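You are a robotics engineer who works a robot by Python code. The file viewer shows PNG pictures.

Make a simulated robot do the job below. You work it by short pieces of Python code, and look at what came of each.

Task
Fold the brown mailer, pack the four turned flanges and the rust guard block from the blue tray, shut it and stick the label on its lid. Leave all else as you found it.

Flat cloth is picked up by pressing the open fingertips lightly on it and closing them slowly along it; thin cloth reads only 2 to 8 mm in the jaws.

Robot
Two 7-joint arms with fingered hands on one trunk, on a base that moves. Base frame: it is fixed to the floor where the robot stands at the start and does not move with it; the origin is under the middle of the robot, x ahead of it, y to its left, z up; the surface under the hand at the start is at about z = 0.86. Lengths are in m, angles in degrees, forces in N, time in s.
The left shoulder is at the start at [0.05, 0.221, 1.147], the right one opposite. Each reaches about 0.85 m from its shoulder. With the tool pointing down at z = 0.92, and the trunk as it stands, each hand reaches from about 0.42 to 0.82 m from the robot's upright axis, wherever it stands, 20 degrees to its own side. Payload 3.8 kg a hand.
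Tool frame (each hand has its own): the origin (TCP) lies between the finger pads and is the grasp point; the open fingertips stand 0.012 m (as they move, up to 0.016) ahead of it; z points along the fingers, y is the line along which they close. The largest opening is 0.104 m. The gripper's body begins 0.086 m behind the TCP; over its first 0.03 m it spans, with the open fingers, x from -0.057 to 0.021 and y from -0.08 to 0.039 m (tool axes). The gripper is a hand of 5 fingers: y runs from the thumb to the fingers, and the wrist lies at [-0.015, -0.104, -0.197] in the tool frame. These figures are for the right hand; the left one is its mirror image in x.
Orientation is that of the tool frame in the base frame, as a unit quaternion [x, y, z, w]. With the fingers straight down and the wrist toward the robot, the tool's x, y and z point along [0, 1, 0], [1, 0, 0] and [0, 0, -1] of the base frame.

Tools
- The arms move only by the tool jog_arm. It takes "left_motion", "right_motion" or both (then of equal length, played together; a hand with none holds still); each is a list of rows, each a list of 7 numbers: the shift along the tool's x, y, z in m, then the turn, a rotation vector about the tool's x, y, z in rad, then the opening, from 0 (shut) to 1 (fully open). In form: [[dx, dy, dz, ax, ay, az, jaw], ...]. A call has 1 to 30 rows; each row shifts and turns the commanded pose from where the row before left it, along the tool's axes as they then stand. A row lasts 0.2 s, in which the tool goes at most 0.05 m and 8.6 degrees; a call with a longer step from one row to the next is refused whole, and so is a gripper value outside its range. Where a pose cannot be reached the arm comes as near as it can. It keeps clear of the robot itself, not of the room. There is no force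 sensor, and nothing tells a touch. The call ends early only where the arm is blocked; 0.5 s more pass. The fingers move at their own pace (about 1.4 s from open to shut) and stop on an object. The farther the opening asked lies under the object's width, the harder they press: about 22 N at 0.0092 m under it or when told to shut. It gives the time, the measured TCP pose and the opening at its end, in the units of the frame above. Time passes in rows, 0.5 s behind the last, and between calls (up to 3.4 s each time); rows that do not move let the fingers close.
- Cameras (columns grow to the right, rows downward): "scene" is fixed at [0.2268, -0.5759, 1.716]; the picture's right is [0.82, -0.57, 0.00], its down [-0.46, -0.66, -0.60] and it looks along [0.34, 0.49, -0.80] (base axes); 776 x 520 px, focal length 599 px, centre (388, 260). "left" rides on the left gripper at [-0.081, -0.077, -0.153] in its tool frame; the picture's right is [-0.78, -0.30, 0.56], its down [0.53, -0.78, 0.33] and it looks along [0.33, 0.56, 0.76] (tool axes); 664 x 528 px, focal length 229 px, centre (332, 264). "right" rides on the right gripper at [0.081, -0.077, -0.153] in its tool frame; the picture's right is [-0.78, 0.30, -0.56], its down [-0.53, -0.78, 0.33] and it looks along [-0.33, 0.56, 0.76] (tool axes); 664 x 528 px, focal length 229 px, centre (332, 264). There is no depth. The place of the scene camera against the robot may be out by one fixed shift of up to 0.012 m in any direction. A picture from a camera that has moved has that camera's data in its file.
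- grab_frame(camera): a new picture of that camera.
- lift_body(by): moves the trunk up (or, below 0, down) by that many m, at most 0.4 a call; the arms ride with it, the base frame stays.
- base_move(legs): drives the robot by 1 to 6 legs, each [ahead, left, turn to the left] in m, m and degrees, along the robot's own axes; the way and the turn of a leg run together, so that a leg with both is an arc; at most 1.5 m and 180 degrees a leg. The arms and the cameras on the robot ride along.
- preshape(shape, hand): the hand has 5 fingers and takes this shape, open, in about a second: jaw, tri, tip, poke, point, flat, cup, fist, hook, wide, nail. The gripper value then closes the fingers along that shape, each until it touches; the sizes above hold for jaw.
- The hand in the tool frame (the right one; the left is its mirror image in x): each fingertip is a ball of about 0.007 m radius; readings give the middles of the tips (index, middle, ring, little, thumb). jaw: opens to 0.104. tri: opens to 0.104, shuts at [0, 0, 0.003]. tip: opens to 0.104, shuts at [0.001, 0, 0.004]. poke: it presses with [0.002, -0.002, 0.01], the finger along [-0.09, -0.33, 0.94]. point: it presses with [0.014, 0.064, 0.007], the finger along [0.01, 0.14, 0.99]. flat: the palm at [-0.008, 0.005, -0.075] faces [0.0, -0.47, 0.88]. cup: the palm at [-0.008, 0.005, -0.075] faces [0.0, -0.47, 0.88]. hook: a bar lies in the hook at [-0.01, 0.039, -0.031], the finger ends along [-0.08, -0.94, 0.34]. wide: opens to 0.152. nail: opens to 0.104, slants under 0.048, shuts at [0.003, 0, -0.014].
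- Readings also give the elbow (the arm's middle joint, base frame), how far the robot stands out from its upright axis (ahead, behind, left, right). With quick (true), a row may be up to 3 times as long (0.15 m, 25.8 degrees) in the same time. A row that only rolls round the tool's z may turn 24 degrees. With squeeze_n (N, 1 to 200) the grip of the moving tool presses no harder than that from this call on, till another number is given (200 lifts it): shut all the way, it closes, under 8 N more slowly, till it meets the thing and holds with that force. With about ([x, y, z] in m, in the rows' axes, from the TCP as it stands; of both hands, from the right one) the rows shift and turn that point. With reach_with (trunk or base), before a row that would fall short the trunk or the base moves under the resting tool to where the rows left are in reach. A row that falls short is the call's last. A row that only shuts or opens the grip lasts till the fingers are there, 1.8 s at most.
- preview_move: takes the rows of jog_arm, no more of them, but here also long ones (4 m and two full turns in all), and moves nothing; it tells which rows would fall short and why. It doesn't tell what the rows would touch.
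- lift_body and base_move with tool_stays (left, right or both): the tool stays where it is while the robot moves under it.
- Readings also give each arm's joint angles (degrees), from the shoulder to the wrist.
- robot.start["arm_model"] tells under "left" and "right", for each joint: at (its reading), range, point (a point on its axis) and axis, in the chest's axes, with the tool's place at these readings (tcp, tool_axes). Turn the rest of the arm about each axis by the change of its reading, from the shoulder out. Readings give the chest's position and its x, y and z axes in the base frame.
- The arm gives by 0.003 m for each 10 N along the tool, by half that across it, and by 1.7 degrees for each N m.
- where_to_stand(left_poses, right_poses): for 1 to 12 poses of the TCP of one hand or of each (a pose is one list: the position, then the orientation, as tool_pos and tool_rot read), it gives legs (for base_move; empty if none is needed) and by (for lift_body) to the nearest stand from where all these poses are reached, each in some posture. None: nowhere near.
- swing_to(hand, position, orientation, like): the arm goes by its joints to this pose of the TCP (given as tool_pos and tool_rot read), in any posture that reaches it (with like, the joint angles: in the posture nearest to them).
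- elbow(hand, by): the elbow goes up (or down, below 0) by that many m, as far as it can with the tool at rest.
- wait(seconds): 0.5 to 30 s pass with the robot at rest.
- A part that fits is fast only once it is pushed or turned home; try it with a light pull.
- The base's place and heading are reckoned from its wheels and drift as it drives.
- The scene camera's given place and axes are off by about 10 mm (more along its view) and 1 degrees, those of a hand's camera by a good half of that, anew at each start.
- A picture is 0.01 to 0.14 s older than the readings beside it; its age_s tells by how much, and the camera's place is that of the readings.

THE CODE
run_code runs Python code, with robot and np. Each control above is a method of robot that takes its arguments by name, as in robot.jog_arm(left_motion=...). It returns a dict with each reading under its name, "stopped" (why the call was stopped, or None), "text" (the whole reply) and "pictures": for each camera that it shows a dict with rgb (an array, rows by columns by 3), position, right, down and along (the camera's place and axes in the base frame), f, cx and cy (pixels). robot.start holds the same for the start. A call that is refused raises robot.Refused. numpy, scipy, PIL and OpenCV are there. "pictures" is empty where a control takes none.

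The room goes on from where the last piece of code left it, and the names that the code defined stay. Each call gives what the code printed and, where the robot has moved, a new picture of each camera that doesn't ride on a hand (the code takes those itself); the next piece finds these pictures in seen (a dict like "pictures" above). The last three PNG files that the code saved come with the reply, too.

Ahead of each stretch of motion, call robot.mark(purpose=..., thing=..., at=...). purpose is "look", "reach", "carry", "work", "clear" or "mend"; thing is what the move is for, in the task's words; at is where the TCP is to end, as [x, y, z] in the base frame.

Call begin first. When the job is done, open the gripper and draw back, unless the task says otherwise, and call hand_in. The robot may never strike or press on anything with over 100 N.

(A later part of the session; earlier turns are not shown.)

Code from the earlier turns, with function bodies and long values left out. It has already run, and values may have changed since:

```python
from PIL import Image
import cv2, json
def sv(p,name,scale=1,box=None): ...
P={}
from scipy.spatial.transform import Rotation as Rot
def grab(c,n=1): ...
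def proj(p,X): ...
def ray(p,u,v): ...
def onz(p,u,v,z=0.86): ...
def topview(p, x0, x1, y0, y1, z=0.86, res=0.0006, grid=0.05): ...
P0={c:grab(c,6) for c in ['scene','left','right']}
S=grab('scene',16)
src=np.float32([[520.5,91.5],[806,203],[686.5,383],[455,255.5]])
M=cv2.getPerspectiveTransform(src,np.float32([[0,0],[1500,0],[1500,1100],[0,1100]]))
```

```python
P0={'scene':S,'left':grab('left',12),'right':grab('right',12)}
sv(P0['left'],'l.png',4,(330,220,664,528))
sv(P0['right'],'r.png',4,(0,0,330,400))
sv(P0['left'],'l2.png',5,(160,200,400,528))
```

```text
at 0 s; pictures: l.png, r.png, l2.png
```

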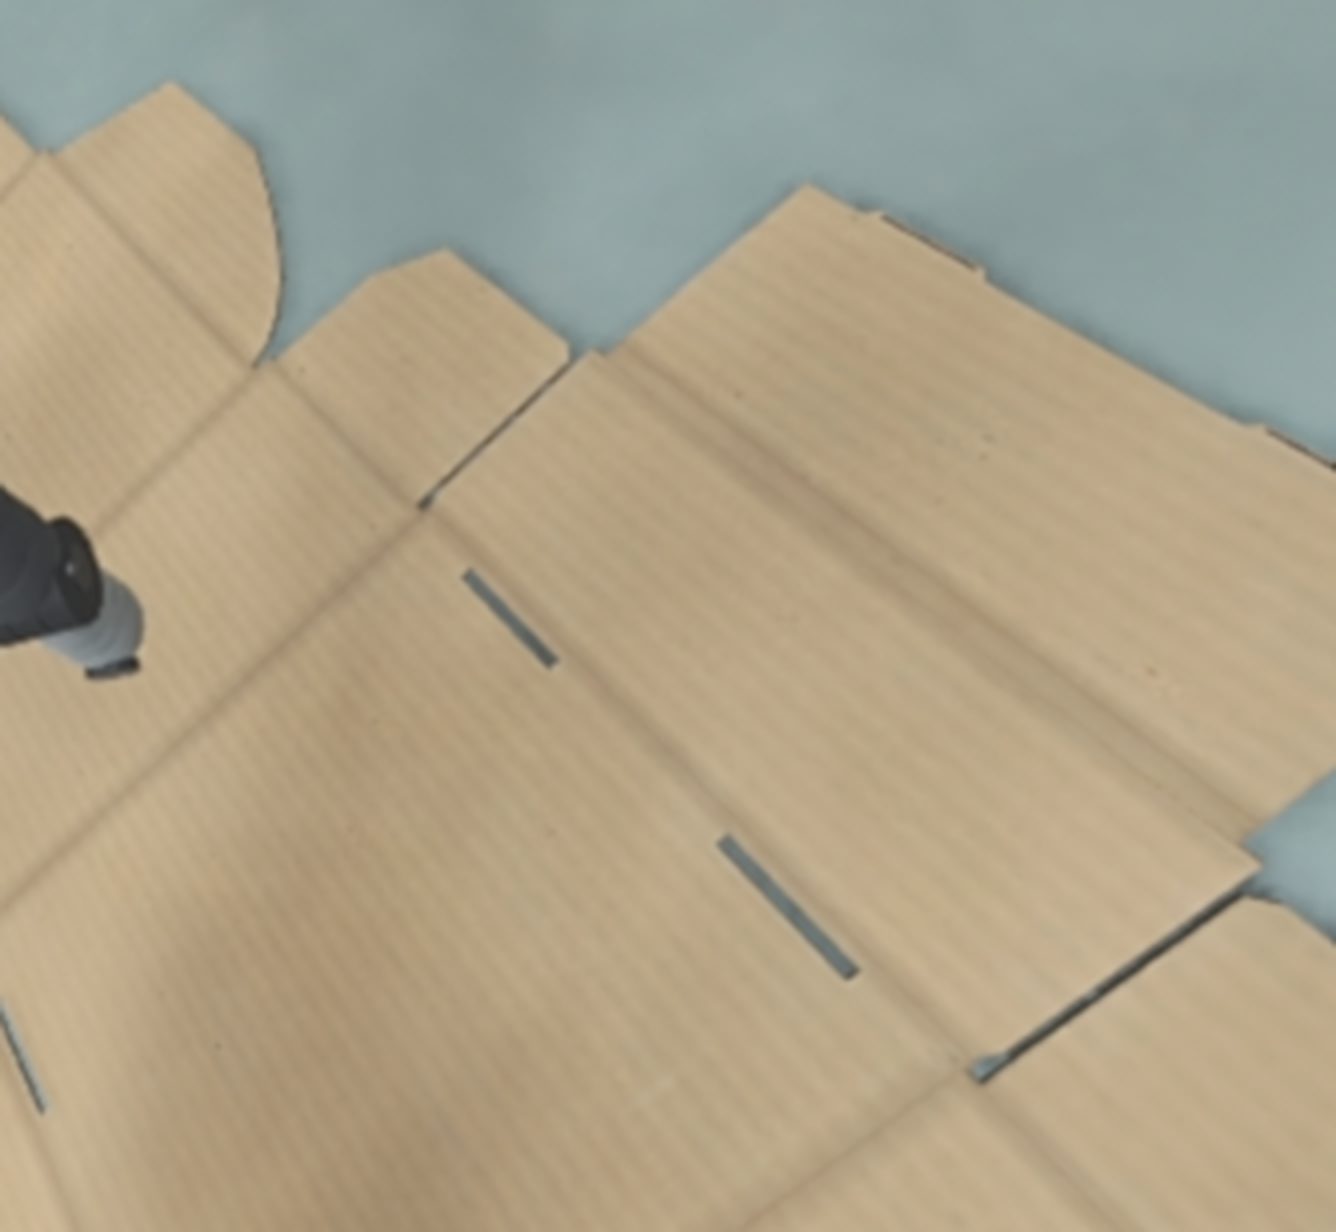

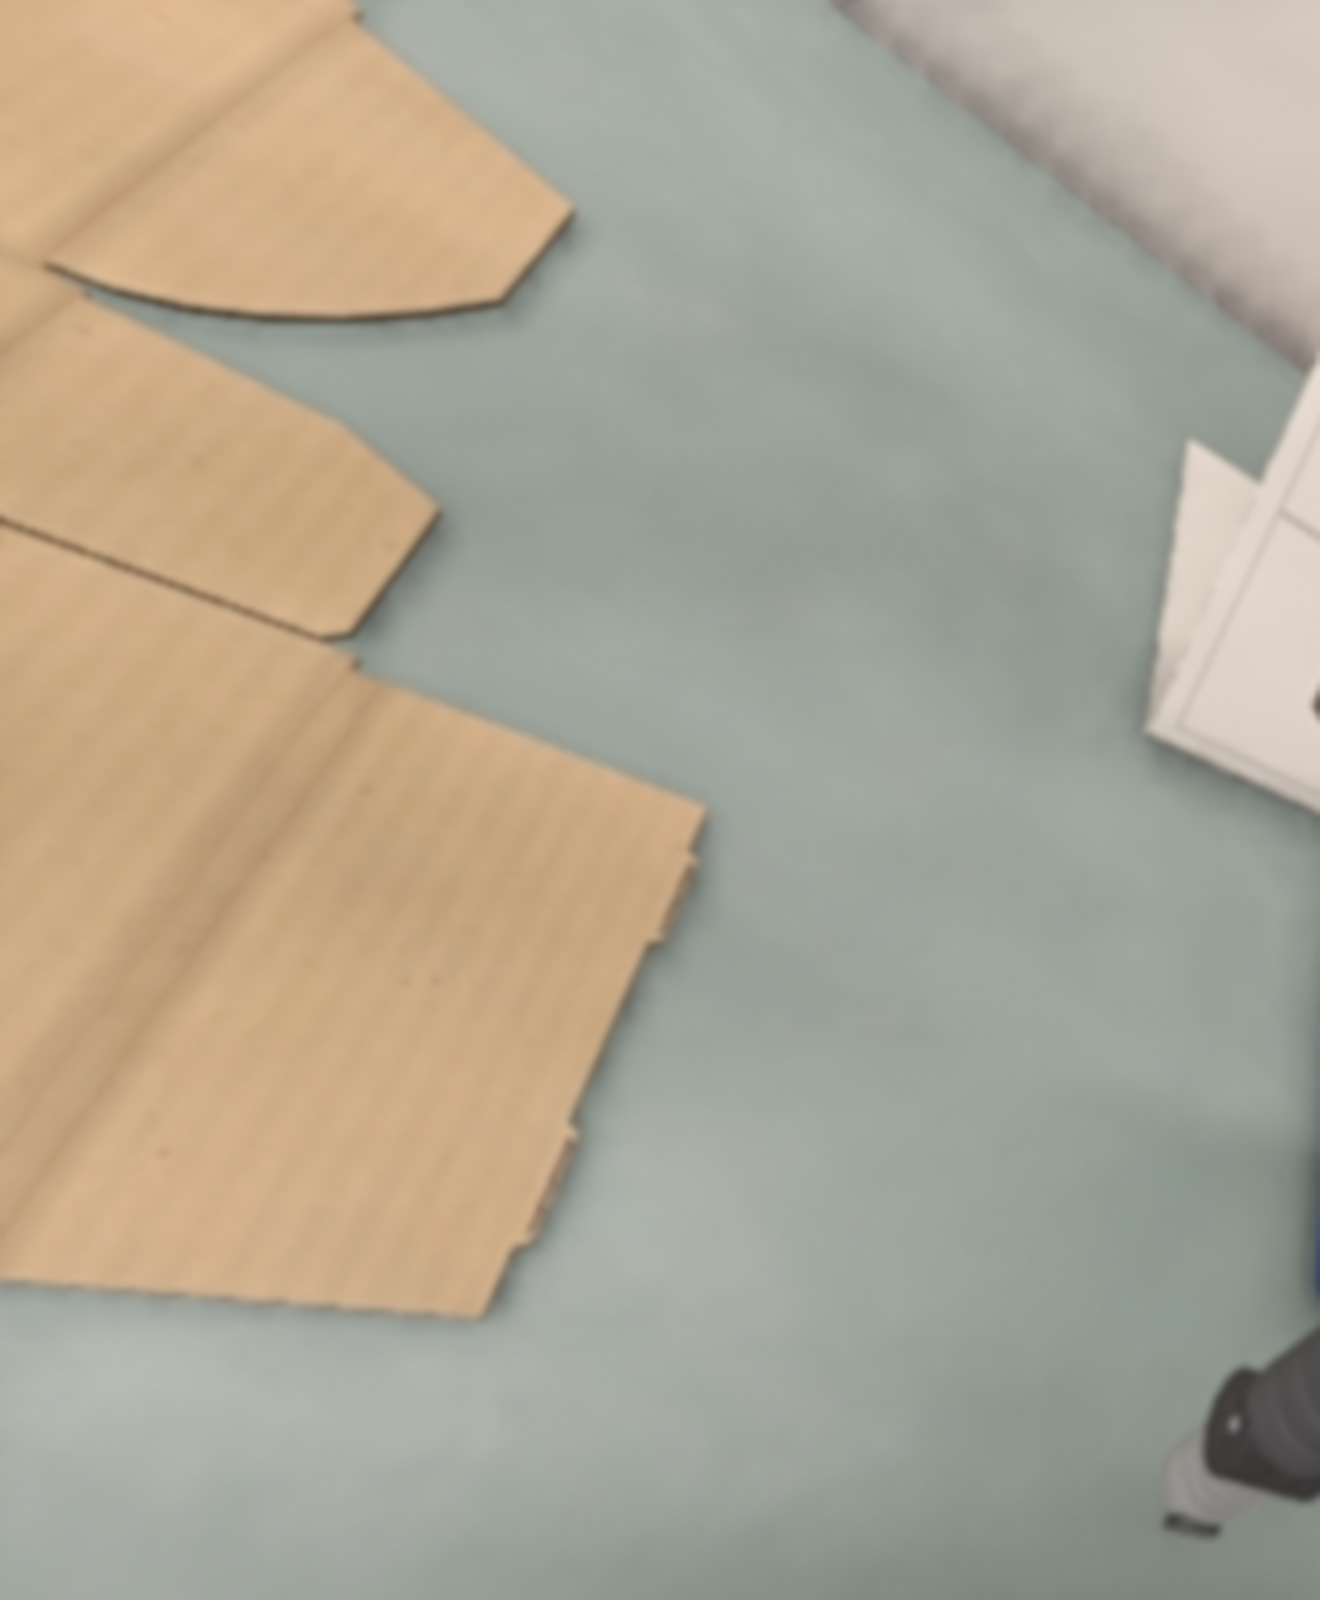

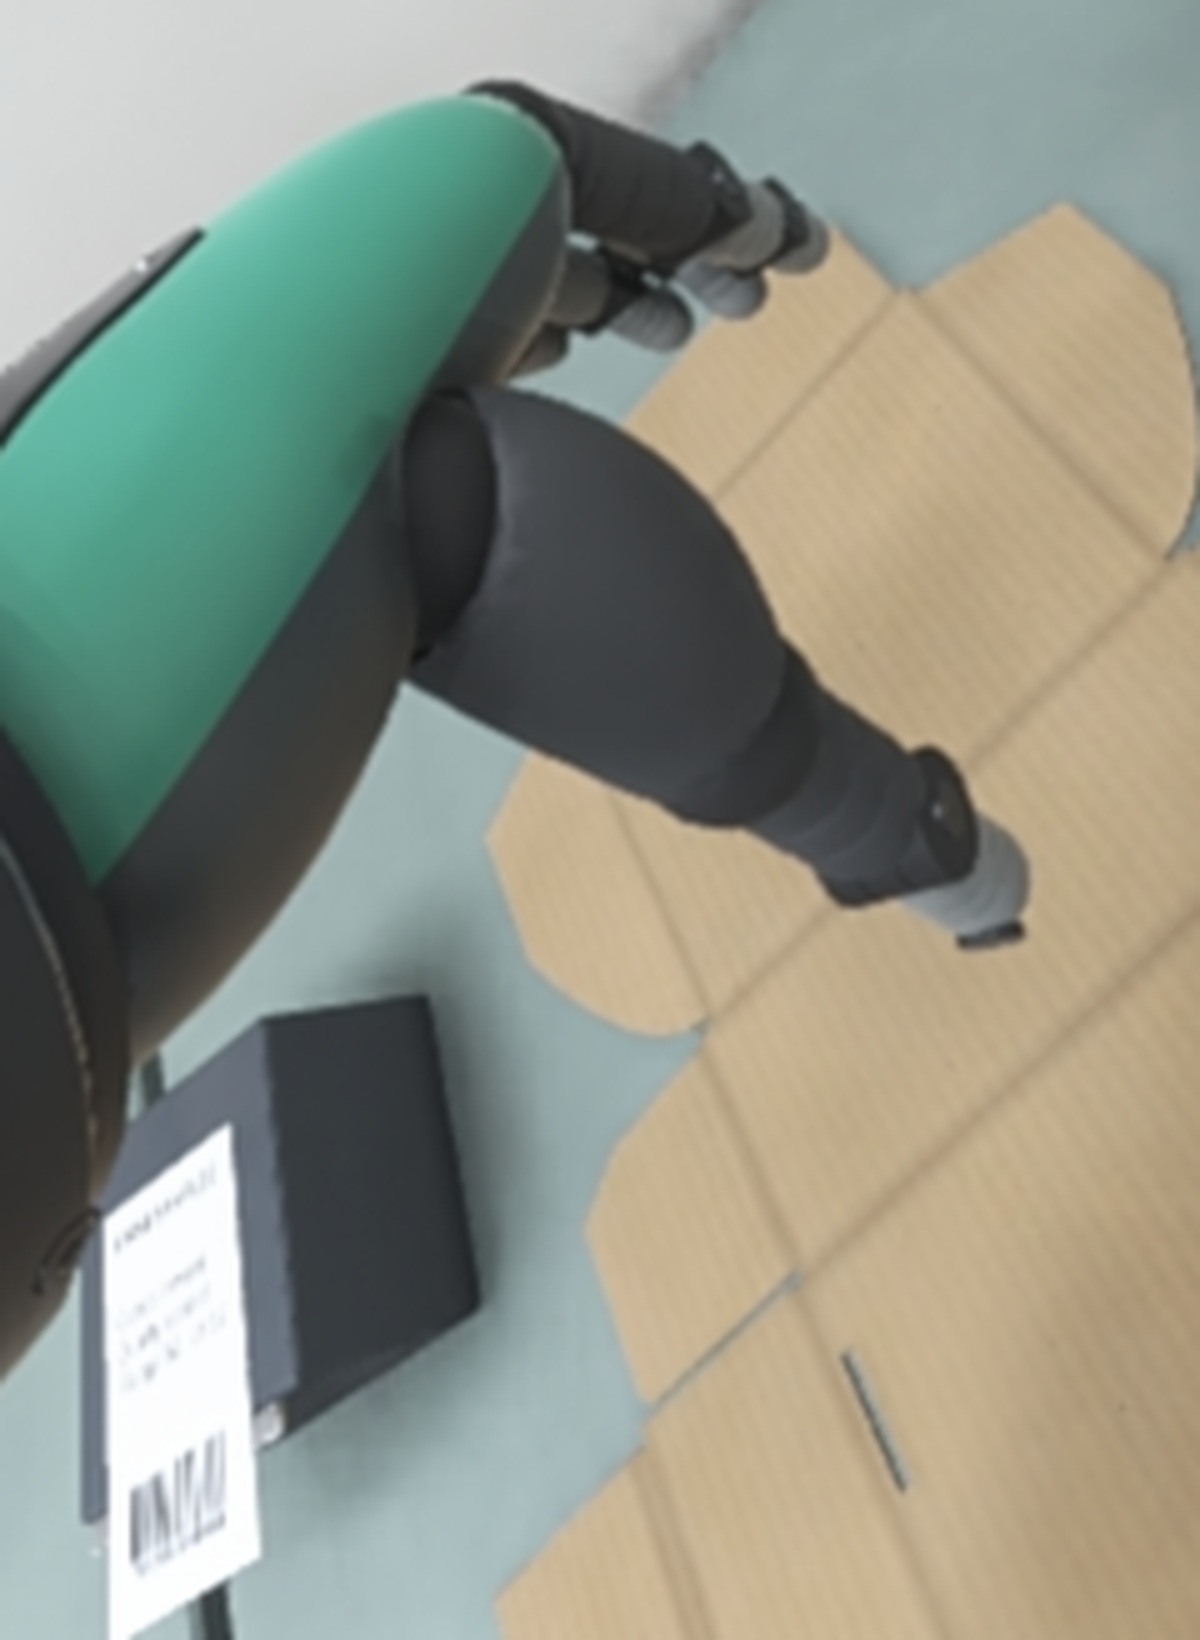

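```python
def zoom(p,box,scale,name,step=10):
    rgb=p['rgb'] if isinstance(p,dict) else p
    im=Image.fromarray(rgb).crop(box); im=im.resize((int(im.width*scale),int(im.height*scale)),Image.BICUBIC)
    a=np.array(im)
    for u in range((box[0]//step+1)*step,box[2],step):
        x=int((u-box[0])*scale); cv2.line(a,(x,0),(x,6),(255,0,0),1)
        if u%(2*step)==0: cv2.putText(a,str(u),(x-12,18),0,0.4,(255,0,0),1)
    for v in range((box[1]//step+1)*step,box[3],step):
        y=int((v-box[1])*scale); cv2.line(a,(0,y),(6,y),(255,0,0),1)
        if v%(2*step)==0: cv2.putText(a,str(v),(8,y+4),0,0.4,(255,0,0),1)
    Image.fromarray(a).save(name)
zoom(S,(90,170,310,340),6,'a.png')
zoom(S,(230,70,450,240),6,'b.png')
zoom(S,(260,200,460,340),7,'c.png')
```

```text
at 0 s; pictures: a.png, b.png, c.png
```

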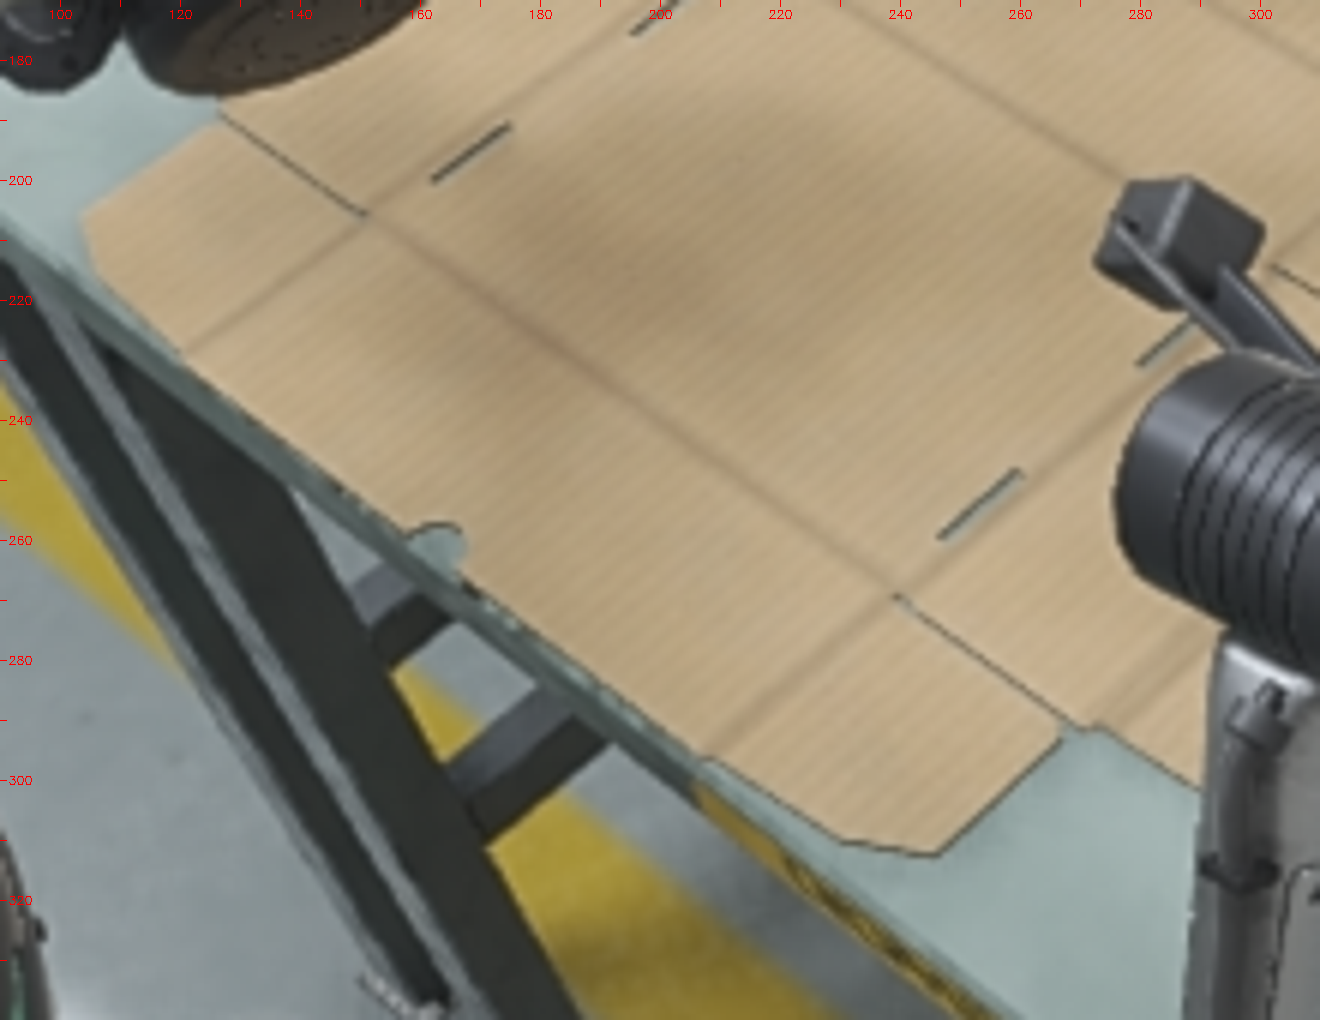

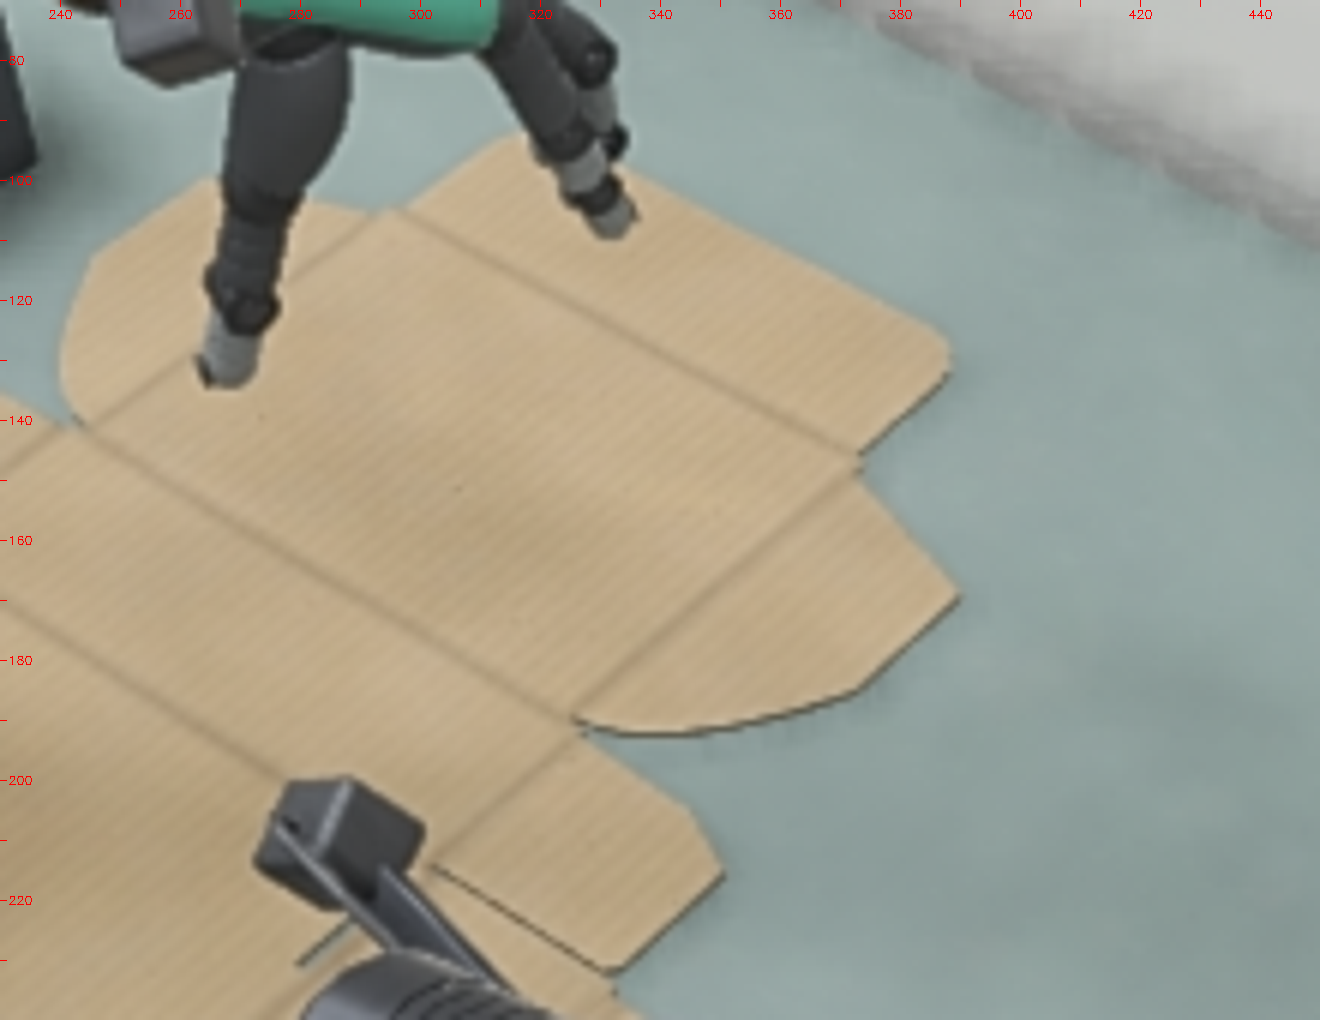

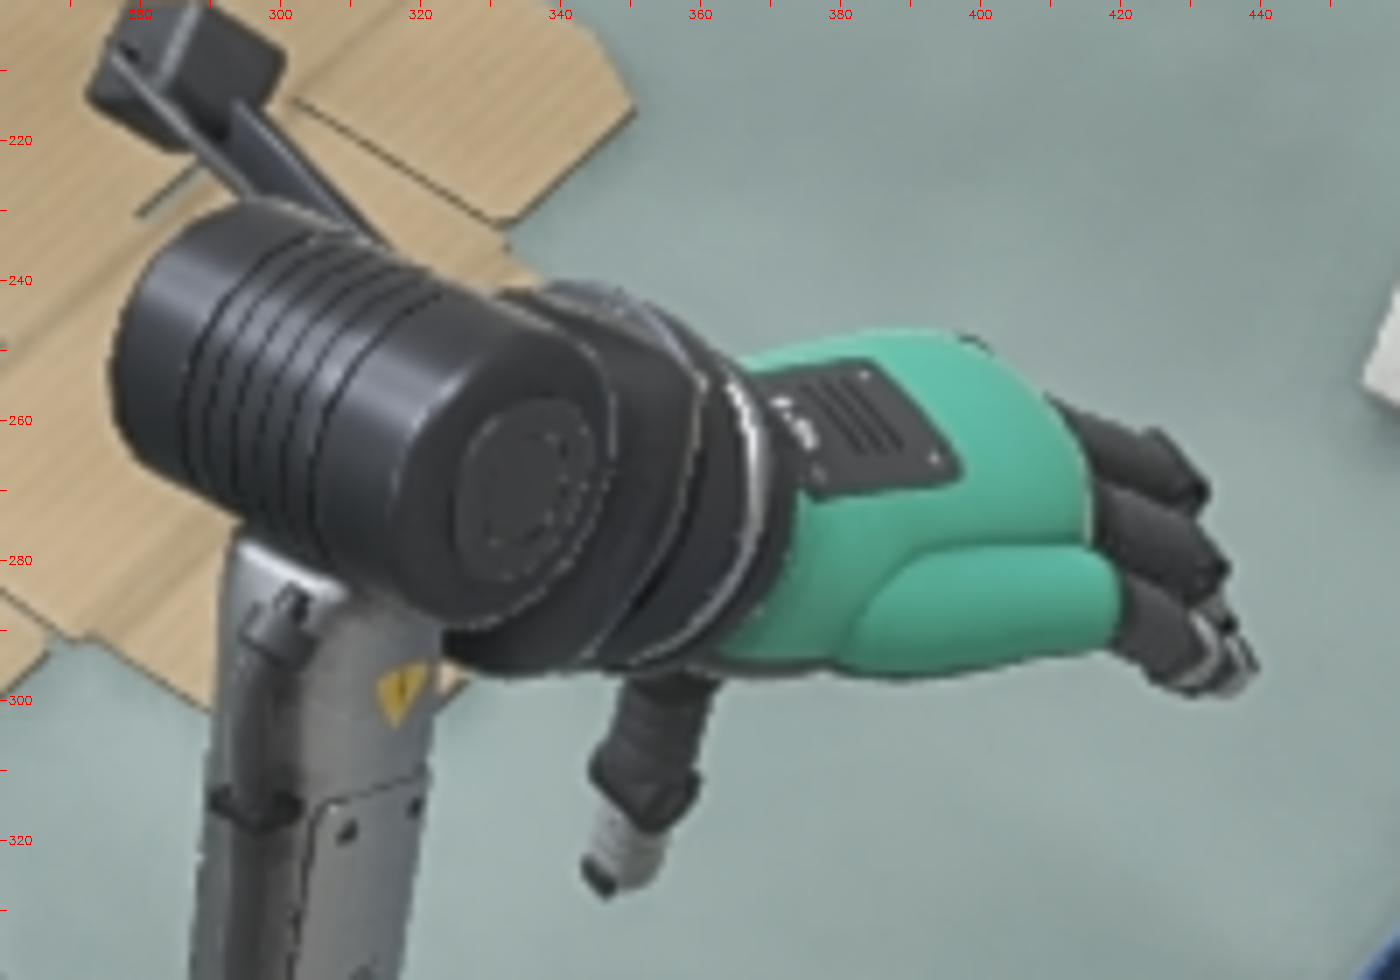

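```python
from scipy.optimize import least_squares
G0=dict(D2=.0805,W2=.123,Hf=.072,Hb=.072,We=.119,Le=.072,e0=.002,e1=.004,ec=.054,el=.05,et=.067,etr=.070,
        Hs=.073,Ds=.0795,Wr=.008,Hi=.071,Di=.074,Ll=.152,Wl=.111,Lw=.066,w1=.125,w2=.07,w0=.147,Lt=.066,Wt=.109,
        sb=.116,s0=.026,s1=.058)
A0=dict(F=0,B=0,EFL=0,EFR=0,EBL=0,EBR=0,SL=0,SR=0,RL=0,RR=0,IL=0,IR=0,LID=0,WL=0,WR=0,T=0)
def Tm(R=np.eye(3),t=(0,0,0)):
    T=np.eye(4); T[:3,:3]=R; T[:3,3]=t; return T
def Rx(a): return Rot.from_euler('x',a,degrees=True).as_matrix()
def Ry(a): return Rot.from_euler('y',a,degrees=True).as_matrix()
def Rz(a): return Rot.from_euler('z',a,degrees=True).as_matrix()
def panels(g,A,pose):
    # every panel keeps the flat blank's axes (a ahead, b left), origin on its hinge
    T={}; T['base']=Tm(Rz(pose[3]),pose[:3])
    T['F']=T['base']@Tm(Ry(A['F']),(-g['D2'],0,0))
    T['B']=T['base']@Tm(Ry(-A['B']),(g['D2'],0,0))
    T['LID']=T['B']@Tm(Ry(-A['LID']),(g['Hb'],0,0))
    T['T']=T['LID']@Tm(Ry(-A['T']),(g['Ll'],0,0))
    for n,s in (('L',1),('R',-1)):
        T['EF'+n]=T['F']@Tm(Rx(s*A['EF'+n]),(0,s*g['We'],0))
        T['EB'+n]=T['B']@Tm(Rx(s*A['EB'+n]),(0,s*g['We'],0))
        T['S'+n]=T['base']@Tm(Rx(s*A['S'+n]),(0,s*g['W2'],0))
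        T['R'+n]=T['S'+n]@Tm(Rx(s*A['R'+n]),(0,s*g['Hs'],0))
        T['I'+n]=T['R'+n]@Tm(Rx(s*A['I'+n]),(0,s*g['Wr'],0))
        T['W'+n]=T['LID']@Tm(Rx(s*A['W'+n]),(0,s*g['Wl'],0))
    return T
def named(g,A,pose):
    T=panels(g,A,pose); N={}
    def put(k,pn,a,b): N[k]=(T[pn]@np.array([a,b,0,1]))[:3]
    for n,s in (('L',1),('R',-1)):
        put('bB'+n,'base',g['D2'],s*(g['We']+g['W2'])/2); put('bF'+n,'base',-g['D2'],s*(g['We']+g['W2'])/2)
        for k,a in (('1',g['s1']),('2',g['s0']),('3',-g['s0']),('4',-g['s1'])): put('slot'+k+n,'base',a,s*g['sb'])
        put('fTop'+n,'F',-g['Hf'],s*g['We']); put('bTop'+n,'B',g['Hb'],s*g['We'])
        for e,sg in (('EF',-1),('EB',1)):
            put(e+n+'d',e+n,sg*g['e1'],s*g['Le']); put(e+n+'c',e+n,sg*g['ec'],s*g['Le']); put(e+n+'c2',e+n,sg*g['et'],s*g['el'])
        put('sB'+n,'S'+n,g['Ds'],s*g['Hs']); put('sF'+n,'S'+n,-g['Ds'],s*g['Hs'])
        put('iB'+n,'I'+n,g['Di'],s*g['Hi']); put('iF'+n,'I'+n,-g['Di'],s*g['Hi'])
        put('lH'+n,'LID',0,s*g['Wl']); put('lF'+n,'LID',g['Ll'],s*g['Wl'])
        put('wA'+n,'W'+n,g['w1'],s*g['Lw']); put('wB'+n,'W'+n,g['w2'],s*g['Lw'])
        put('tC'+n,'T',g['Lt']-.003,s*(g['Wt']-.003))
    return N
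def cv(o,s,d): return {k:(o[0]+x/s,o[1]+y/s) for k,(x,y) in d.items()}
obs={'left':{**cv((330,220),4,dict(wAR=(171,82),wBR=(257,150),EBRc=(447,248),EBRc2=(372,274),EBRd=(569,346),iBR=(807,183),bBR=(424,508),bFR=(975,1075),slot1R=(466,573),slot2R=(553,663),slot3R=(723,840),slot4R=(853,973),sBR=(594,350),sFR=(1262,864),lHR=(255,366),lFR=(42,151),bTopR=(272,358),EFRd=(1288,904))),
             **cv((160,200),5,dict(wAL=(486,837),wBL=(530,965),lHL=(711,1021),EBLc=(586,1233),EBLc2=(618,1146),bBL=(800,1276),slot1L=(848,1353),slot2L=(906,1489),sBL=(646,1425),iBL=(496,1602),EBLd=(641,1398)))},
     'right':cv((0,0),4,dict(wAR=(574,209),wBR=(503,297),EBRc=(440,511),EBRc2=(342,424),EBRd=(352,630),iBR=(707,807),sBR=(358,661),iFR=(484,1315),lHR=(46,263),lFR=(362,13),bTopR=(82,291))),
     'scene':{**cv((90,170),6,dict(bFL=(366,215),bFR=(897,596),slot3L=(512,126),slot4L=(434,183),slot3R=(1021,471),slot4R=(941,541),fTopL=(180,355),fTopR=(704,759),EFLc=(81,218),EFLc2=(98,272),EFRc=(936,854),EFRc2=(842,841),EFRd=(1062,738),sFR=(1082,729),sFL=(217,113),slot2L=(632,37))),
              **cv((230,70),6,dict(wAR=(960,595),wBR=(857,688),wBL=(92,259),wAL=(208,178),lHR=(572,718),lFR=(861,460),lHL=(84,428),lFL=(390,207),EBRc=(724,873),EBRc2=(688,806),EBRd=(624,968),bBR=(430,864),slot2R=(300,966),tCR=(950,340),bTopR=(584,734))),
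              **cv((60,0),4,dict(bBL=(622,636),slot1L=(591,668),EBLc=(600,523),EBLc2=(660,530),sBL=(527,580)))}}
def corr(p,c):
    q=dict(p); B=np.stack([p['right'],p['down'],p['along']],1)
    U,_,Vt=np.linalg.svd(B); B=U@Vt
    B2=B@Rot.from_rotvec(np.radians(c[3:6])).as_matrix()
    q['position']=p['position']+B@np.asarray(c[:3]); q['right'],q['down'],q['along']=B2.T
    return q
def tipsw(r,h):
    return np.array(r[h+'_tool_pos'])+Rot.from_quat(r[h+'_tool_rot']).apply(np.array(r[h+'_fingertips']))
tl=tipsw(robot.start,'left'); tr=tipsw(robot.start,'right')
tipobs=[('scene',tl[4],(230+228/6,70+368/6)),('scene',tl[0],(230+611/6,70+218/6)),('scene',tr[4],(260+622/7,200+866/7)),
        ('left',tl[4],(160+987/5,200+887/5)),('left',tl[0],(160+795/5,200+243/5)),('left',tl[1],(160+736/5,200+288/5)),('left',tl[2],(160+663/5,200+322/5)),('right',tr[4],(1203/4,1490/4))]
for c,X,uv in tipobs: print(c,proj(P0[c],X).round(1),np.round(uv,1))
gk=[k for k in G0]; ak=[k for k in A0 if k[0]!='R']
def unpack(x):
    g=dict(zip(gk,x[:len(gk)])); A=dict(A0); A.update(zip(ak,x[len(gk):len(gk)+len(ak)])); r=x[len(gk)+len(ak):]
    return g,A,r[:4],dict(scene=r[4:10],left=r[10:16],right=r[16:22])
def res(x):
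    g,A,pose,C=unpack(x); N=named(g,A,pose); o=[]
    for c in obs:
        q=corr(P0[c],C[c])
        for k,uv in obs[c].items(): o+=list((proj(q,N[k])-uv)/0.5)
        s=1 if c=='scene' else .55
        o+=list(C[c][:3]/(.007*s))+list(C[c][3:]/(.6*s))
    for c,X,uv in tipobs: o+=list((proj(corr(P0[c],C[c]),X)-uv)/(0.8 if c=='scene' else 2))
    o+=[(g[k]-G0[k])/.004 for k in gk]+[A[k]/8 for k in ak]+[(pose[2]-.8615)/.005]
    return np.array(o)
x0=np.r_[[G0[k] for k in gk],np.zeros(len(ak)),.4085,.2185,.8615,17,np.zeros(18)]
sol=least_squares(res,x0,x_scale='jac',loss='soft_l1')
g,A,pose,CC=unpack(sol.x); sd=np.sqrt(np.diag(np.linalg.inv(sol.jac.T@sol.jac))); gs,As,ps,Cs=unpack(sd)
print({k:round(v*1000,1) for k,v in g.items()}); print({k:(round(A[k],1),round(As[k],1)) for k in ak}); print(pose,ps); print(CC)
N=named(g,A,pose)
for c in obs:
    q=corr(P0[c],CC[c]); print(c,{k:(proj(q,N[k])-uv).round(1).tolist() for k,uv in obs[c].items()})
for c,X,uv in tipobs: print(c,(proj(corr(P0[c],CC[c]),X)-uv).round(1))
print({k:round((v[2]-pose[2])*1000,1) for k,v in N.items()})
```

```text
scene [268. 132.] [268.  131.3]
scene [331.4 108.7] [331.8 106.3]
scene [350.4 326.2] [348.9 323.7]
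left [357.  385.4] [357.4 377.4]
left [320.  251.8] [319.  248.6]
left [306.2 261.3] [307.2 257.6]
left [291.1 268.7] [292.6 264.4]
right [306.4 382.3] [300.8 372.5]
{'D2': np.float64(80.4), 'W2': np.float64(122.1), 'Hf': np.float64(72.8), 'Hb': np.float64(74.0), 'We': np.float64(119.1), 'Le': np.float64(75.4), 'e0': np.float64(2.0), 'e1': np.float64(5.9), 'ec': np.float64(54.4), 'el': np.float64(49.9), 'et': np.float64(67.6), 'etr': np.float64(70.0), 'Hs': np.float64(75.6), 'Ds': np.float64(80.1), 'Wr': np.float64(8.2), 'Hi': np.float64(71.3), 'Di': np.float64(72.9), 'Ll': np.float64(152.9), 'Wl': np.float64(112.2), 'Lw': np.float64(65.1), 'w1': np.float64(123.1), 'w2': np.float64(66.9), 'w0': np.float64(147.0), 'Lt': np.float64(65.0), 'Wt': np.float64(104.5), 'sb': np.float64(116.1), 's0': np.float64(25.7), 's1': np.float64(57.7)}
{'F': (np.float64(-0.2), np.float64(1.0)), 'B': (np.float64(0.5), np.float64(0.6)), 'EFL': (np.float64(-1.2), np.float64(1.6)), 'EFR': (np.float64(-0.2), np.float64(0.8)), 'EBL': (np.float64(-0.9), np.float64(0.7)), 'EBR': (np.float64(0.8), np.float64(0.8)), 'SL': (np.float64(-2.0), np.float64(0.7)), 'SR': (np.float64(-0.4), np.float64(0.9)), 'IL': (np.float64(3.4), np.float64(1.6)), 'IR': (np.float64(1.4), np.float64(1.7)), 'LID': (np.float64(-0.5), np.float64(0.7)), 'WL': (np.float64(-0.5), np.float64(1.1)), 'WR': (np.float64(0.5), np.float64(0.8)), 'T': (np.float64(7.1), np.float64(4.8))}
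[ 0.40284247  0.21529079  0.86239088 17.3871496 ] [0.00111372 0.00188954 0.00212683 0.17715761]
{'scene': array([ 3.22837105e-03,  5.49452019e-03, -1.51426530e-05,  1.35340815e-01,
       -1.34720083e-01, -7.16007222e-02]), 'left': array([-0.00193402,  0.00316284, -0.00511463,  0.01233823,  0.33336304,
       -0.55847527]), 'right': array([ 0.00259284,  0.00560326, -0.00133996,  0.04467039, -0.00558945,
       -0.23205714])}
left {'wAR': [0.4, -0.3], 'wBR': [-0.6, -0.2], 'EBRc': [0.4, 0.1], 'EBRc2': [-0.2, 0.3], 'EBRd': [-0.3, -1.1], 'iBR': [0.0, -0.1], 'bBR': [-0.7, 0.0], 'bFR': [0.3, -0.1], 'slot1R': [0.2, 0.2], 'slot2R': [0.2, 0.3], 'slot3R': [0.1, 0.0], 'slot4R': [0.1, 0.5], 'sBR': [-0.4, -0.3], 'sFR': [-0.2, -0.0], 'lHR': [0.1, 0.8], 'lFR': [0.9, -0.6], 'bTopR': [-1.1, -0.3], 'EFRd': [-0.0, -0.1], 'wAL': [0.1, 0.2], 'wBL': [0.2, -0.2], 'lHL': [0.1, 0.4], 'EBLc': [-0.1, -0.2], 'EBLc2': [-0.3, -0.0], 'bBL': [0.1, 0.1], 'slot1L': [-0.1, 0.2], 'slot2L': [0.2, -0.0], 'sBL': [0.1, -0.0], 'iBL': [-0.1, -0.2], 'EBLd': [0.2, -0.1]}
right {'wAR': [0.2, -0.2], 'wBR': [-0.5, 0.5], 'EBRc': [0.2, -0.5], 'EBRc2': [0.0, 0.1], 'EBRd': [-0.1, 0.5], 'iBR': [0.1, 0.1], 'sBR': [0.0, -0.4], 'iFR': [-0.1, -0.1], 'lHR': [-0.5, 1.4], 'lFR': [-0.1, -0.1], 'bTopR': [0.9, -0.8]}
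scene {'bFL': [0.2, 0.4], 'bFR': [-0.2, -0.1], 'slot3L': [-0.1, -0.3], 'slot4L': [-0.1, -0.2], 'slot3R': [-0.3, 0.2], 'slot4R': [0.1, -0.3], 'fTopL': [0.1, 0.7], 'fTopR': [-0.0, -0.3], 'EFLc': [0.3, -0.5], 'EFLc2': [-0.2, 0.6], 'EFRc': [0.3, -0.0], 'EFRc2': [-0.5, -0.6], 'EFRd': [-0.0, 0.1], 'sFR': [0.6, 0.3], 'sFL': [0.3, 0.1], 'slot2L': [0.3, -0.4], 'wAR': [0.2, -0.2], 'wBR': [-0.3, 0.3], 'wBL': [0.5, -0.5], 'wAL': [-0.4, 0.0], 'lHR': [-0.5, 0.2], 'lFR': [0.7, 0.7], 'lHL': [0.2, 0.2], 'lFL': [-0.2, -0.2], 'EBRc': [-0.0, -0.2], 'EBRc2': [0.2, 0.7], 'EBRd': [-0.4, -0.2], 'bBR': [0.3, 0.8], 'slot2R': [-0.1, 0.3], 'tCR': [0.1, 0.0], 'bTopR': [0.2, -0.9], 'bBL': [-0.7, 0.6], 'slot1L': [0.1, -0.2], 'EBLc': [0.5, 0.0], 'EBLc2': [-1.7, -0.2], 'sBL': [-1.9, -0.3]}
scene [-0.3 -1.3]
scene [-0.6  0.6]
scene [ 0.6 -0. ]
left [-0.8 -0.2]
left [2.1 0.2]
left [0.2 0.4]
left [-0.1  0.7]
right [1.7 0.8]
{'bBL': np.float64(0.0), 'bFL': np.float64(0.0), 'slot1L': np.float64(0.0), 'slot2L': np.float64(0.0), 'slot3L': np.float64(0.0), 'slot4L': np.float64(0.0), 'fTopL': np.float64(-0.3), 'bTopL': np.float64(0.7), 'EFLd': np.float64(-1.5), 'EFLc': np.float64(-1.7), 'EFLc2': np.float64(-1.2), 'EBLd': np.float64(-1.2), 'EBLc': np.float64(-0.8), 'EBLc2': np.float64(-0.2), 'sBL': np.float64(-2.6), 'sFL': np.float64(-2.6), 'iBL': np.float64(-1.1), 'iFL': np.float64(-1.1), 'lHL': np.float64(0.7), 'lFL': np.float64(0.6), 'wAL': np.float64(0.0), 'wBL': np.float64(0.1), 'tCL': np.float64(8.2), 'bBR': np.float64(0.0), 'bFR': np.float64(0.0), 'slot1R': np.float64(0.0), 'slot2R': np.float64(0.0), 'slot3R': np.float64(0.0), 'slot4R': np.float64(0.0), 'fTopR': np.float64(-0.3), 'bTopR': np.float64(0.7), 'EFRd': np.float64(-0.3), 'EFRc': np.float64(-0.5), 'EFRc2': np.float64(-0.4), 'EBRd': np.float64(1.1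), 'EBRc': np.float64(1.5), 'EBRc2': np.float64(1.3), 'sBR': np.float64(-0.5), 'sFR': np.float64(-0.5), 'iBR': np.float64(0.6), 'iFR': np.float64(0.6), 'lHR': np.float64(0.7), 'lFR': np.float64(0.6), 'wAR': np.float64(1.1), 'wBR': np.float64(1.1), 'tCR': np.float64(8.2)}
at 0 s; pictures: none, as the robot has not moved
```

```python
AM=robot.start['arm_model']
def rv(v): return Rot.from_rotvec(v).as_matrix()
def _rod(k,t):
    K=np.array([[0,-k[2],k[1]],[k[2],0,-k[0]],[-k[1],k[0],0]]); return np.eye(3)+np.sin(t)*K+(1-np.cos(t))*K@K
for h in AM:
    AM[h]['P']=np.array(AM[h]['point']); ax=np.array(AM[h]['axis']); AM[h]['Ax']=ax/np.linalg.norm(ax,axis=1)[:,None]
    U,_,Vt=np.linalg.svd(np.array(AM[h]['tool_axes']).T); AM[h]['R0']=U@Vt; AM[h]['rng']=np.array(AM[h]['range'])
def fk(h,q):
    m=AM[h]; R=np.eye(3); t=np.zeros(3); Ps=[];As=[]
    for i in range(7):
        Ps.append(R@m['P'][i]+t); As.append(R@m['Ax'][i])
        Ri=_rod(m['Ax'][i],np.radians(q[i]-m['at'][i])); t=t+R@(m['P'][i]-Ri@m['P'][i]); R=R@Ri
    return R@np.array(m['tcp'])+t,R@m['R0'],np.array(Ps),np.array(As)
def ik(h,p,R,q0,chest,it=80,center=0.05):
    Rc,pc=chest; p=Rc.T@(np.asarray(p)-pc); R=Rc.T@R; q=np.array(q0,float); lo,hi=AM[h]['rng'].T
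    for k in range(it):
        pp,RR,Ps,As=fk(h,q); e=np.r_[p-pp,0.3*Rot.from_matrix(R@RR.T).as_rotvec()]
        J=np.r_[np.cross(As,pp-Ps).T,0.3*As.T]
        W=np.ones(7)
        for _ in range(2):
            Jw=J*W; Jp=Jw.T@np.linalg.inv(Jw@Jw.T+1e-5*np.eye(6))
            x=(q-(lo+hi)/2)/((hi-lo)/2); z=-center*x**5*(k<it-15)*3
            dq=W*(Jp@e+(np.eye(7)-Jp@Jw)@z)
            W=np.where(((q<=lo+1e-6)&(dq<0))|((q>=hi-1e-6)&(dq>0)),0,W)
        n=np.abs(dq).max(); dq*=min(1,0.25/(n+1e-9)); q=np.clip(q+np.degrees(dq),lo,hi)
        if center==0 and np.linalg.norm(e)<1e-4: break
    pp,RR,Ps,As=fk(h,q)
    return q,np.linalg.norm(p-pp),np.degrees(Rot.from_matrix(R@RR.T).magnitude()),Ps@Rc.T+pc
RD=np.array([[0,1,0],[1,0,0],[0,0,-1.]]).T
def ori(yaw=0,pitch=0,roll=0):
    # yaw: tool y's heading (left +); pitch>0: fingers point ahead along that heading; roll>0: fingers point to the left of it
    return Rz(yaw)@Ry(-pitch)@Rx(roll)@RD
chest0=(np.array(robot.start['chest axes']).T,np.array(robot.start['chest position']))
q0=robot.start['right_joint angles']
tests={'front under':((-.15,-.03,-.005),ori(0,45)),'front down':((-.08,-.03,.05),ori(0,0)),'front over':((-.05,-.03,.05),ori(0,-25)),
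'hold45':((0,-.05,.01),ori(45,0)),'hold90':((0,-.05,.01),ori(90,0)),'side edge':((0,-.28,.0),ori(90,0)),'side edge p':((0,-.28,.0),ori(90,30)),'side top':((0,-.12,.15),ori(90,0)),
'side in':((0,-.11,.03),ori(90,0)),'wing':((.25,-.18,0),ori(90,0)),'bear':((.11,-.19,0),ori(90,0)),'tuck':((.37,-.03,0),ori(0,0)),'back':((.08,-.05,.06),ori(0,0)),'lidtop':((.08,-.05,.28),ori(0,45)),'lid':((-.06,-.03,.08),ori(0,0))}
for dist in (.47,.55):
  for up in (0,.1,.2):
    ch=(chest0[0],chest0[1]+[0,0,up]); o=[]
    for k,(p,R) in tests.items():
        q,ep,er,Ps=ik('right',np.array(p)+[dist,0,.862],R,q0,ch)
        m=np.minimum(q-AM['right']['rng'][:,0],AM['right']['rng'][:,1]-q)
        o.append('%s:%s'%(k,'%d(j%d)'%(m.min(),m.argmin()+1) if ep<.002 and er<1 else 'X'))
    print(dist,up,' '.join(o))
print(robot.preview_move(right_motion=[[0,0,0.05,0,0,-1.2,1]]))
```

```text
0.47 0 front under:8(j4) front down:1(j6) front over:28(j6) hold45:26(j4) hold90:38(j6) side edge:30(j6) side edge p:21(j6) side top:30(j6) side in:35(j6) wing:X bear:29(j6) tuck:X back:20(j6) lidtop:16(j4) lid:12(j4)
0.47 0.1 front under:26(j4) front down:15(j4) front over:24(j6) hold45:34(j4) hold90:42(j6) side edge:34(j6) side edge p:21(j6) side top:34(j6) side in:39(j6) wing:X bear:33(j6) tuck:X back:29(j6) lidtop:16(j4) lid:14(j6)
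0.47 0.2 front under:46(j2) front down:27(j4) front over:23(j6) hold45:46(j2) hold90:46(j2) side edge:37(j6) side edge p:17(j6) side top:38(j6) side in:44(j6) wing:X bear:19(j4) tuck:X back:37(j2) lidtop:22(j4) lid:26(j4)
0.55 0 front under:13(j4) front down:11(j6) front over:27(j6) hold45:41(j6) hold90:35(j6) side edge:26(j6) side edge p:15(j6) side top:27(j6) side in:32(j6) wing:X bear:X tuck:X back:28(j6) lidtop:33(j4) lid:15(j6)
0.55 0.1 front under:31(j4) front down:23(j6) front over:23(j6) hold45:45(j2) hold90:40(j6) side edge:30(j6) side edge p:X side top:31(j6) side in:36(j6) wing:X bear:X tuck:X back:36(j2) lidtop:32(j4) lid:20(j6)
0.55 0.2 front under:41(j2) front down:37(j2) front over:29(j6) hold45:40(j2) hold90:35(j2) side edge:30(j4) side edge p:X side top:35(j6) side in:41(j6) wing:X bear:X tuck:X back:32(j2) lidtop:37(j4) lid:35(j6)
{'stopped': None, 'text': 'every row is in reach\nright fingertips at the last pose, as now bent (base frame): [[0.501, -0.139, 0.939], [0.517, -0.144, 0.938], [0.533, -0.151, 0.942], [0.546, -0.158, 0.961], [0.464, -0.25, 0.94]]', 'every row is in reach': '', 'right fingertips at the last pose, as now bent (base frame)': [[0.501, -0.139, 0.939], [0.517, -0.144, 0.938], [0.533, -0.151, 0.942], [0.546, -0.158, 0.961], [0.464, -0.25, 0.94]], 'pictures': {}}
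at 0 s; pictures: scene
```

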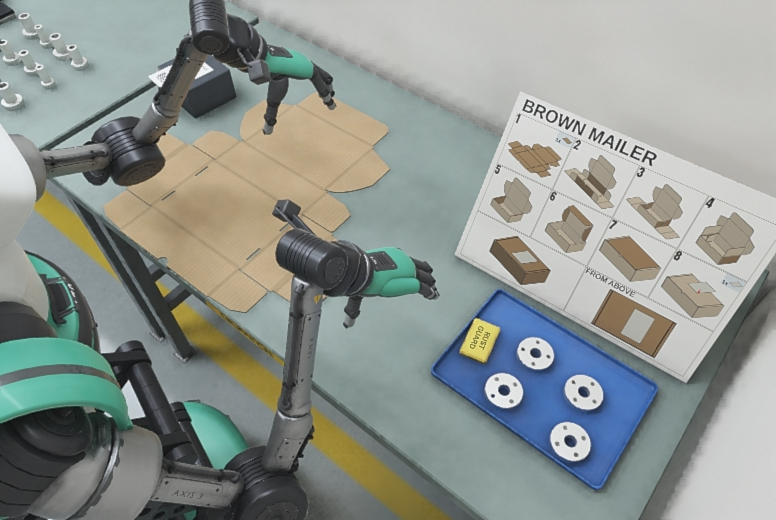

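```python
def toolT(r,h): return Tm(Rot.from_quat(r[h+'_tool_rot']).as_matrix(),r[h+'_tool_pos'])
def planeview(p,O,ex,ey,xr,yr,res=0.0005,grid=0.02):
    xs=np.arange(xr[0],xr[1],res); ys=np.arange(yr[0],yr[1],res)
    X=np.asarray(O)+xs[None,:,None]*np.asarray(ex)+ys[:,None,None]*np.asarray(ey)
    uv=(proj(p,X)-0.5).astype(np.float32)
    im=np.ascontiguousarray(cv2.remap(p['rgb'],uv[...,0],uv[...,1],cv2.INTER_CUBIC))
    im[((X-p['position'])@p['along'])<0.01]=0
    for x in np.arange(np.ceil(xr[0]/grid)*grid,xr[1],grid):
        c=int(round((x-xr[0])/res)); cv2.putText(im,'%d'%round(x*1000),(c-10,12),0,0.35,(255,0,0),1)
        for y in np.arange(np.ceil(yr[0]/grid)*grid,yr[1],grid):
            cv2.drawMarker(im,(c,int(round((y-yr[0])/res))),(255,0,0),cv2.MARKER_CROSS,5,1)
    for y in np.arange(np.ceil(yr[0]/grid)*grid,yr[1],grid): cv2.putText(im,'%d'%round(y*1000),(2,int(round((y-yr[0])/res))+4),0,0.35,(255,0,0),1)
    return im
TL=toolT(robot.start,'left'); TR=toolT(robot.start,'right')
Sc=corr(S,CC['scene'])
i1=planeview(Sc,TL[:3,3],TL[:3,1],TL[:3,2],(-.2,.1),(-.3,.03))
i2=planeview(corr(P0['left'],CC['left']),TL[:3,3],TL[:3,1],TL[:3,2],(-.2,.1),(-.3,.03))
sv(np.hstack([i1,i2]),'a.png')
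for uv in [(187,357),(160,335),(245,440)]: print(uv,onz(Sc,*uv,0).round(3))
for uv in [(90,205.8),(207.3,298.3),(260,339.7),(312,381),(485,520)]:
    X=onz(Sc,*uv,0.861); print('edge',(Rz(pose[3]).T@(X-pose[:3])).round(4))
print('robot in box frame',Rz(pose[3]).T@(-pose[:3]))
```

```text
(187, 357) [0.208 0.524 0.   ]
(160, 335) [0.168 0.649 0.   ]
(245, 440) [0.239 0.175 0.   ]
edge [-0.1512  0.2149 -0.0014]
edge [-0.1557 -0.1214 -0.0014]
edge [-0.1573 -0.2492 -0.0014]
edge [-0.1592 -0.3645 -0.0014]
edge [-0.1662 -0.6841 -0.0014]
robot in box frame [-0.44877019 -0.08507347 -0.86239088]
at 0 s; pictures: a.png
```

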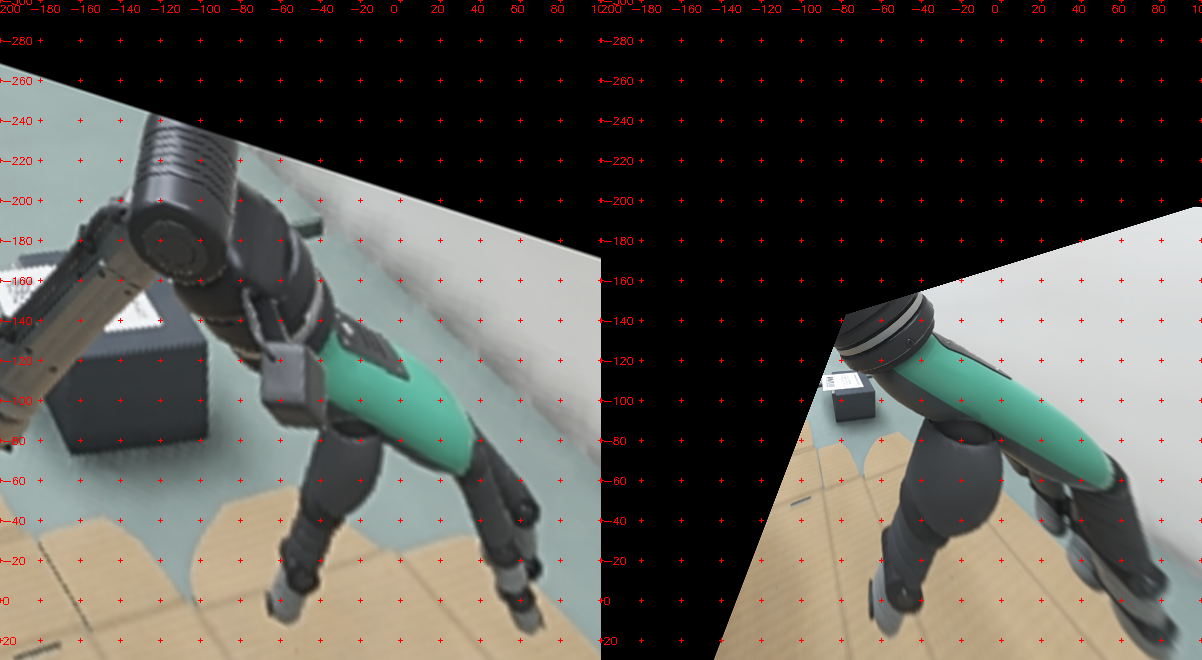

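```python
robot.mark(purpose='reach',thing='brown mailer',at=[0.39,0.27,1.0])
r=robot.lift_body(by=0.1)
print(r['text'])
r=robot.base_move(legs=[[-0.139,0.069,16.8]])
print(r['text'])
LAST=r
```

```text
t: 1.8
left_tool_pos: [0.5524, 0.1515, 1.1582]
left_tool_rot: [0.707, 0.707, -0.002, 0.001]
left_grip_width: 0.1037
left_shape: jaw
left_fingertips: [[-0.0068, 0.058, 0.0033], [0.0111, 0.059, 0.0037], [0.028, 0.0595, -0.0002], [0.0434, 0.0567, -0.0182], [-0.0004, -0.0589, 0.0008]]
left_joint angles: [56.8, 14.8, -20.2, 101.3, 21.1, -111.5, 24.2]
left_elbow: [0.2714, 0.289, 1.107]
right_tool_pos: [0.4848, -0.1971, 1.0908]
right_tool_rot: [0.707, 0.707, -0.003, -0.001]
right_grip_width: 0.1036
right_shape: jaw
right_fingertips: [[0.0066, 0.0579, 0.0034], [-0.0115, 0.0592, 0.0042], [-0.0277, 0.0588, 0.0003], [-0.0428, 0.0572, -0.0197], [0.0001, -0.059, 0.0015]]
right_joint angles: [36.1, 19.9, -11.6, 120.6, 20.2, -111.6, 21.2]
right_elbow: [0.2001, -0.3153, 1.0317]
trunk travel left (down, up): [-0.325, 0.131]
robot x, y, heading: [-0.0004, -0.0001, 0.3]
stands out: [0.629, 0.316, 0.353, 0.381]
chest position: [-0.014, -0.0008, 1.2511]
chest axes: [[0.9988, 0.0, -0.0496], [0.0, 1.0, 0.0], [0.0496, 0.0, 0.9988]]
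t: 3.7
left_tool_pos: [0.3341, 0.3482, 1.1607]
left_tool_rot: [0.6, 0.8, 0.0, 0.002]
left_grip_width: 0.1037
left_shape: jaw
left_fingertips: [[-0.0068, 0.058, 0.0033], [0.0111, 0.059, 0.0037], [0.028, 0.0595, -0.0002], [0.0434, 0.0567, -0.0182], [-0.0004, -0.0589, 0.0008]]
left_joint angles: [57.0, 14.9, -20.3, 101.3, 21.1, -111.6, 24.2]
left_elbow: [0.0308, 0.3985, 1.1045]
right_tool_pos: [0.3687, -0.004, 1.0928]
right_tool_rot: [0.599, 0.801, -0.002, 0.0]
right_grip_width: 0.1036
right_shape: jaw
right_fingertips: [[0.0066, 0.0579, 0.0034], [-0.0115, 0.0592, 0.0042], [-0.0277, 0.0588, 0.0003], [-0.0428, 0.0572, -0.0197], [0.0001, -0.059, 0.0015]]
right_joint angles: [36.2, 19.9, -11.6, 120.6, 20.2, -111.7, 21.2]
right_elbow: [0.1302, -0.2007, 1.0344]
trunk travel left (down, up): [-0.322, 0.134]
robot x, y, heading: [-0.1502, 0.0488, 16.2]
stands out: [0.626, 0.357, 0.362, 0.38]
chest position: [-0.1686, 0.0424, 1.2511]
chest axes: [[0.9586, 0.2809, -0.0473], [-0.2813, 0.9596, -0.001], [0.0451, 0.0142, 0.9989]]
at 4 s; pictures: scene
```

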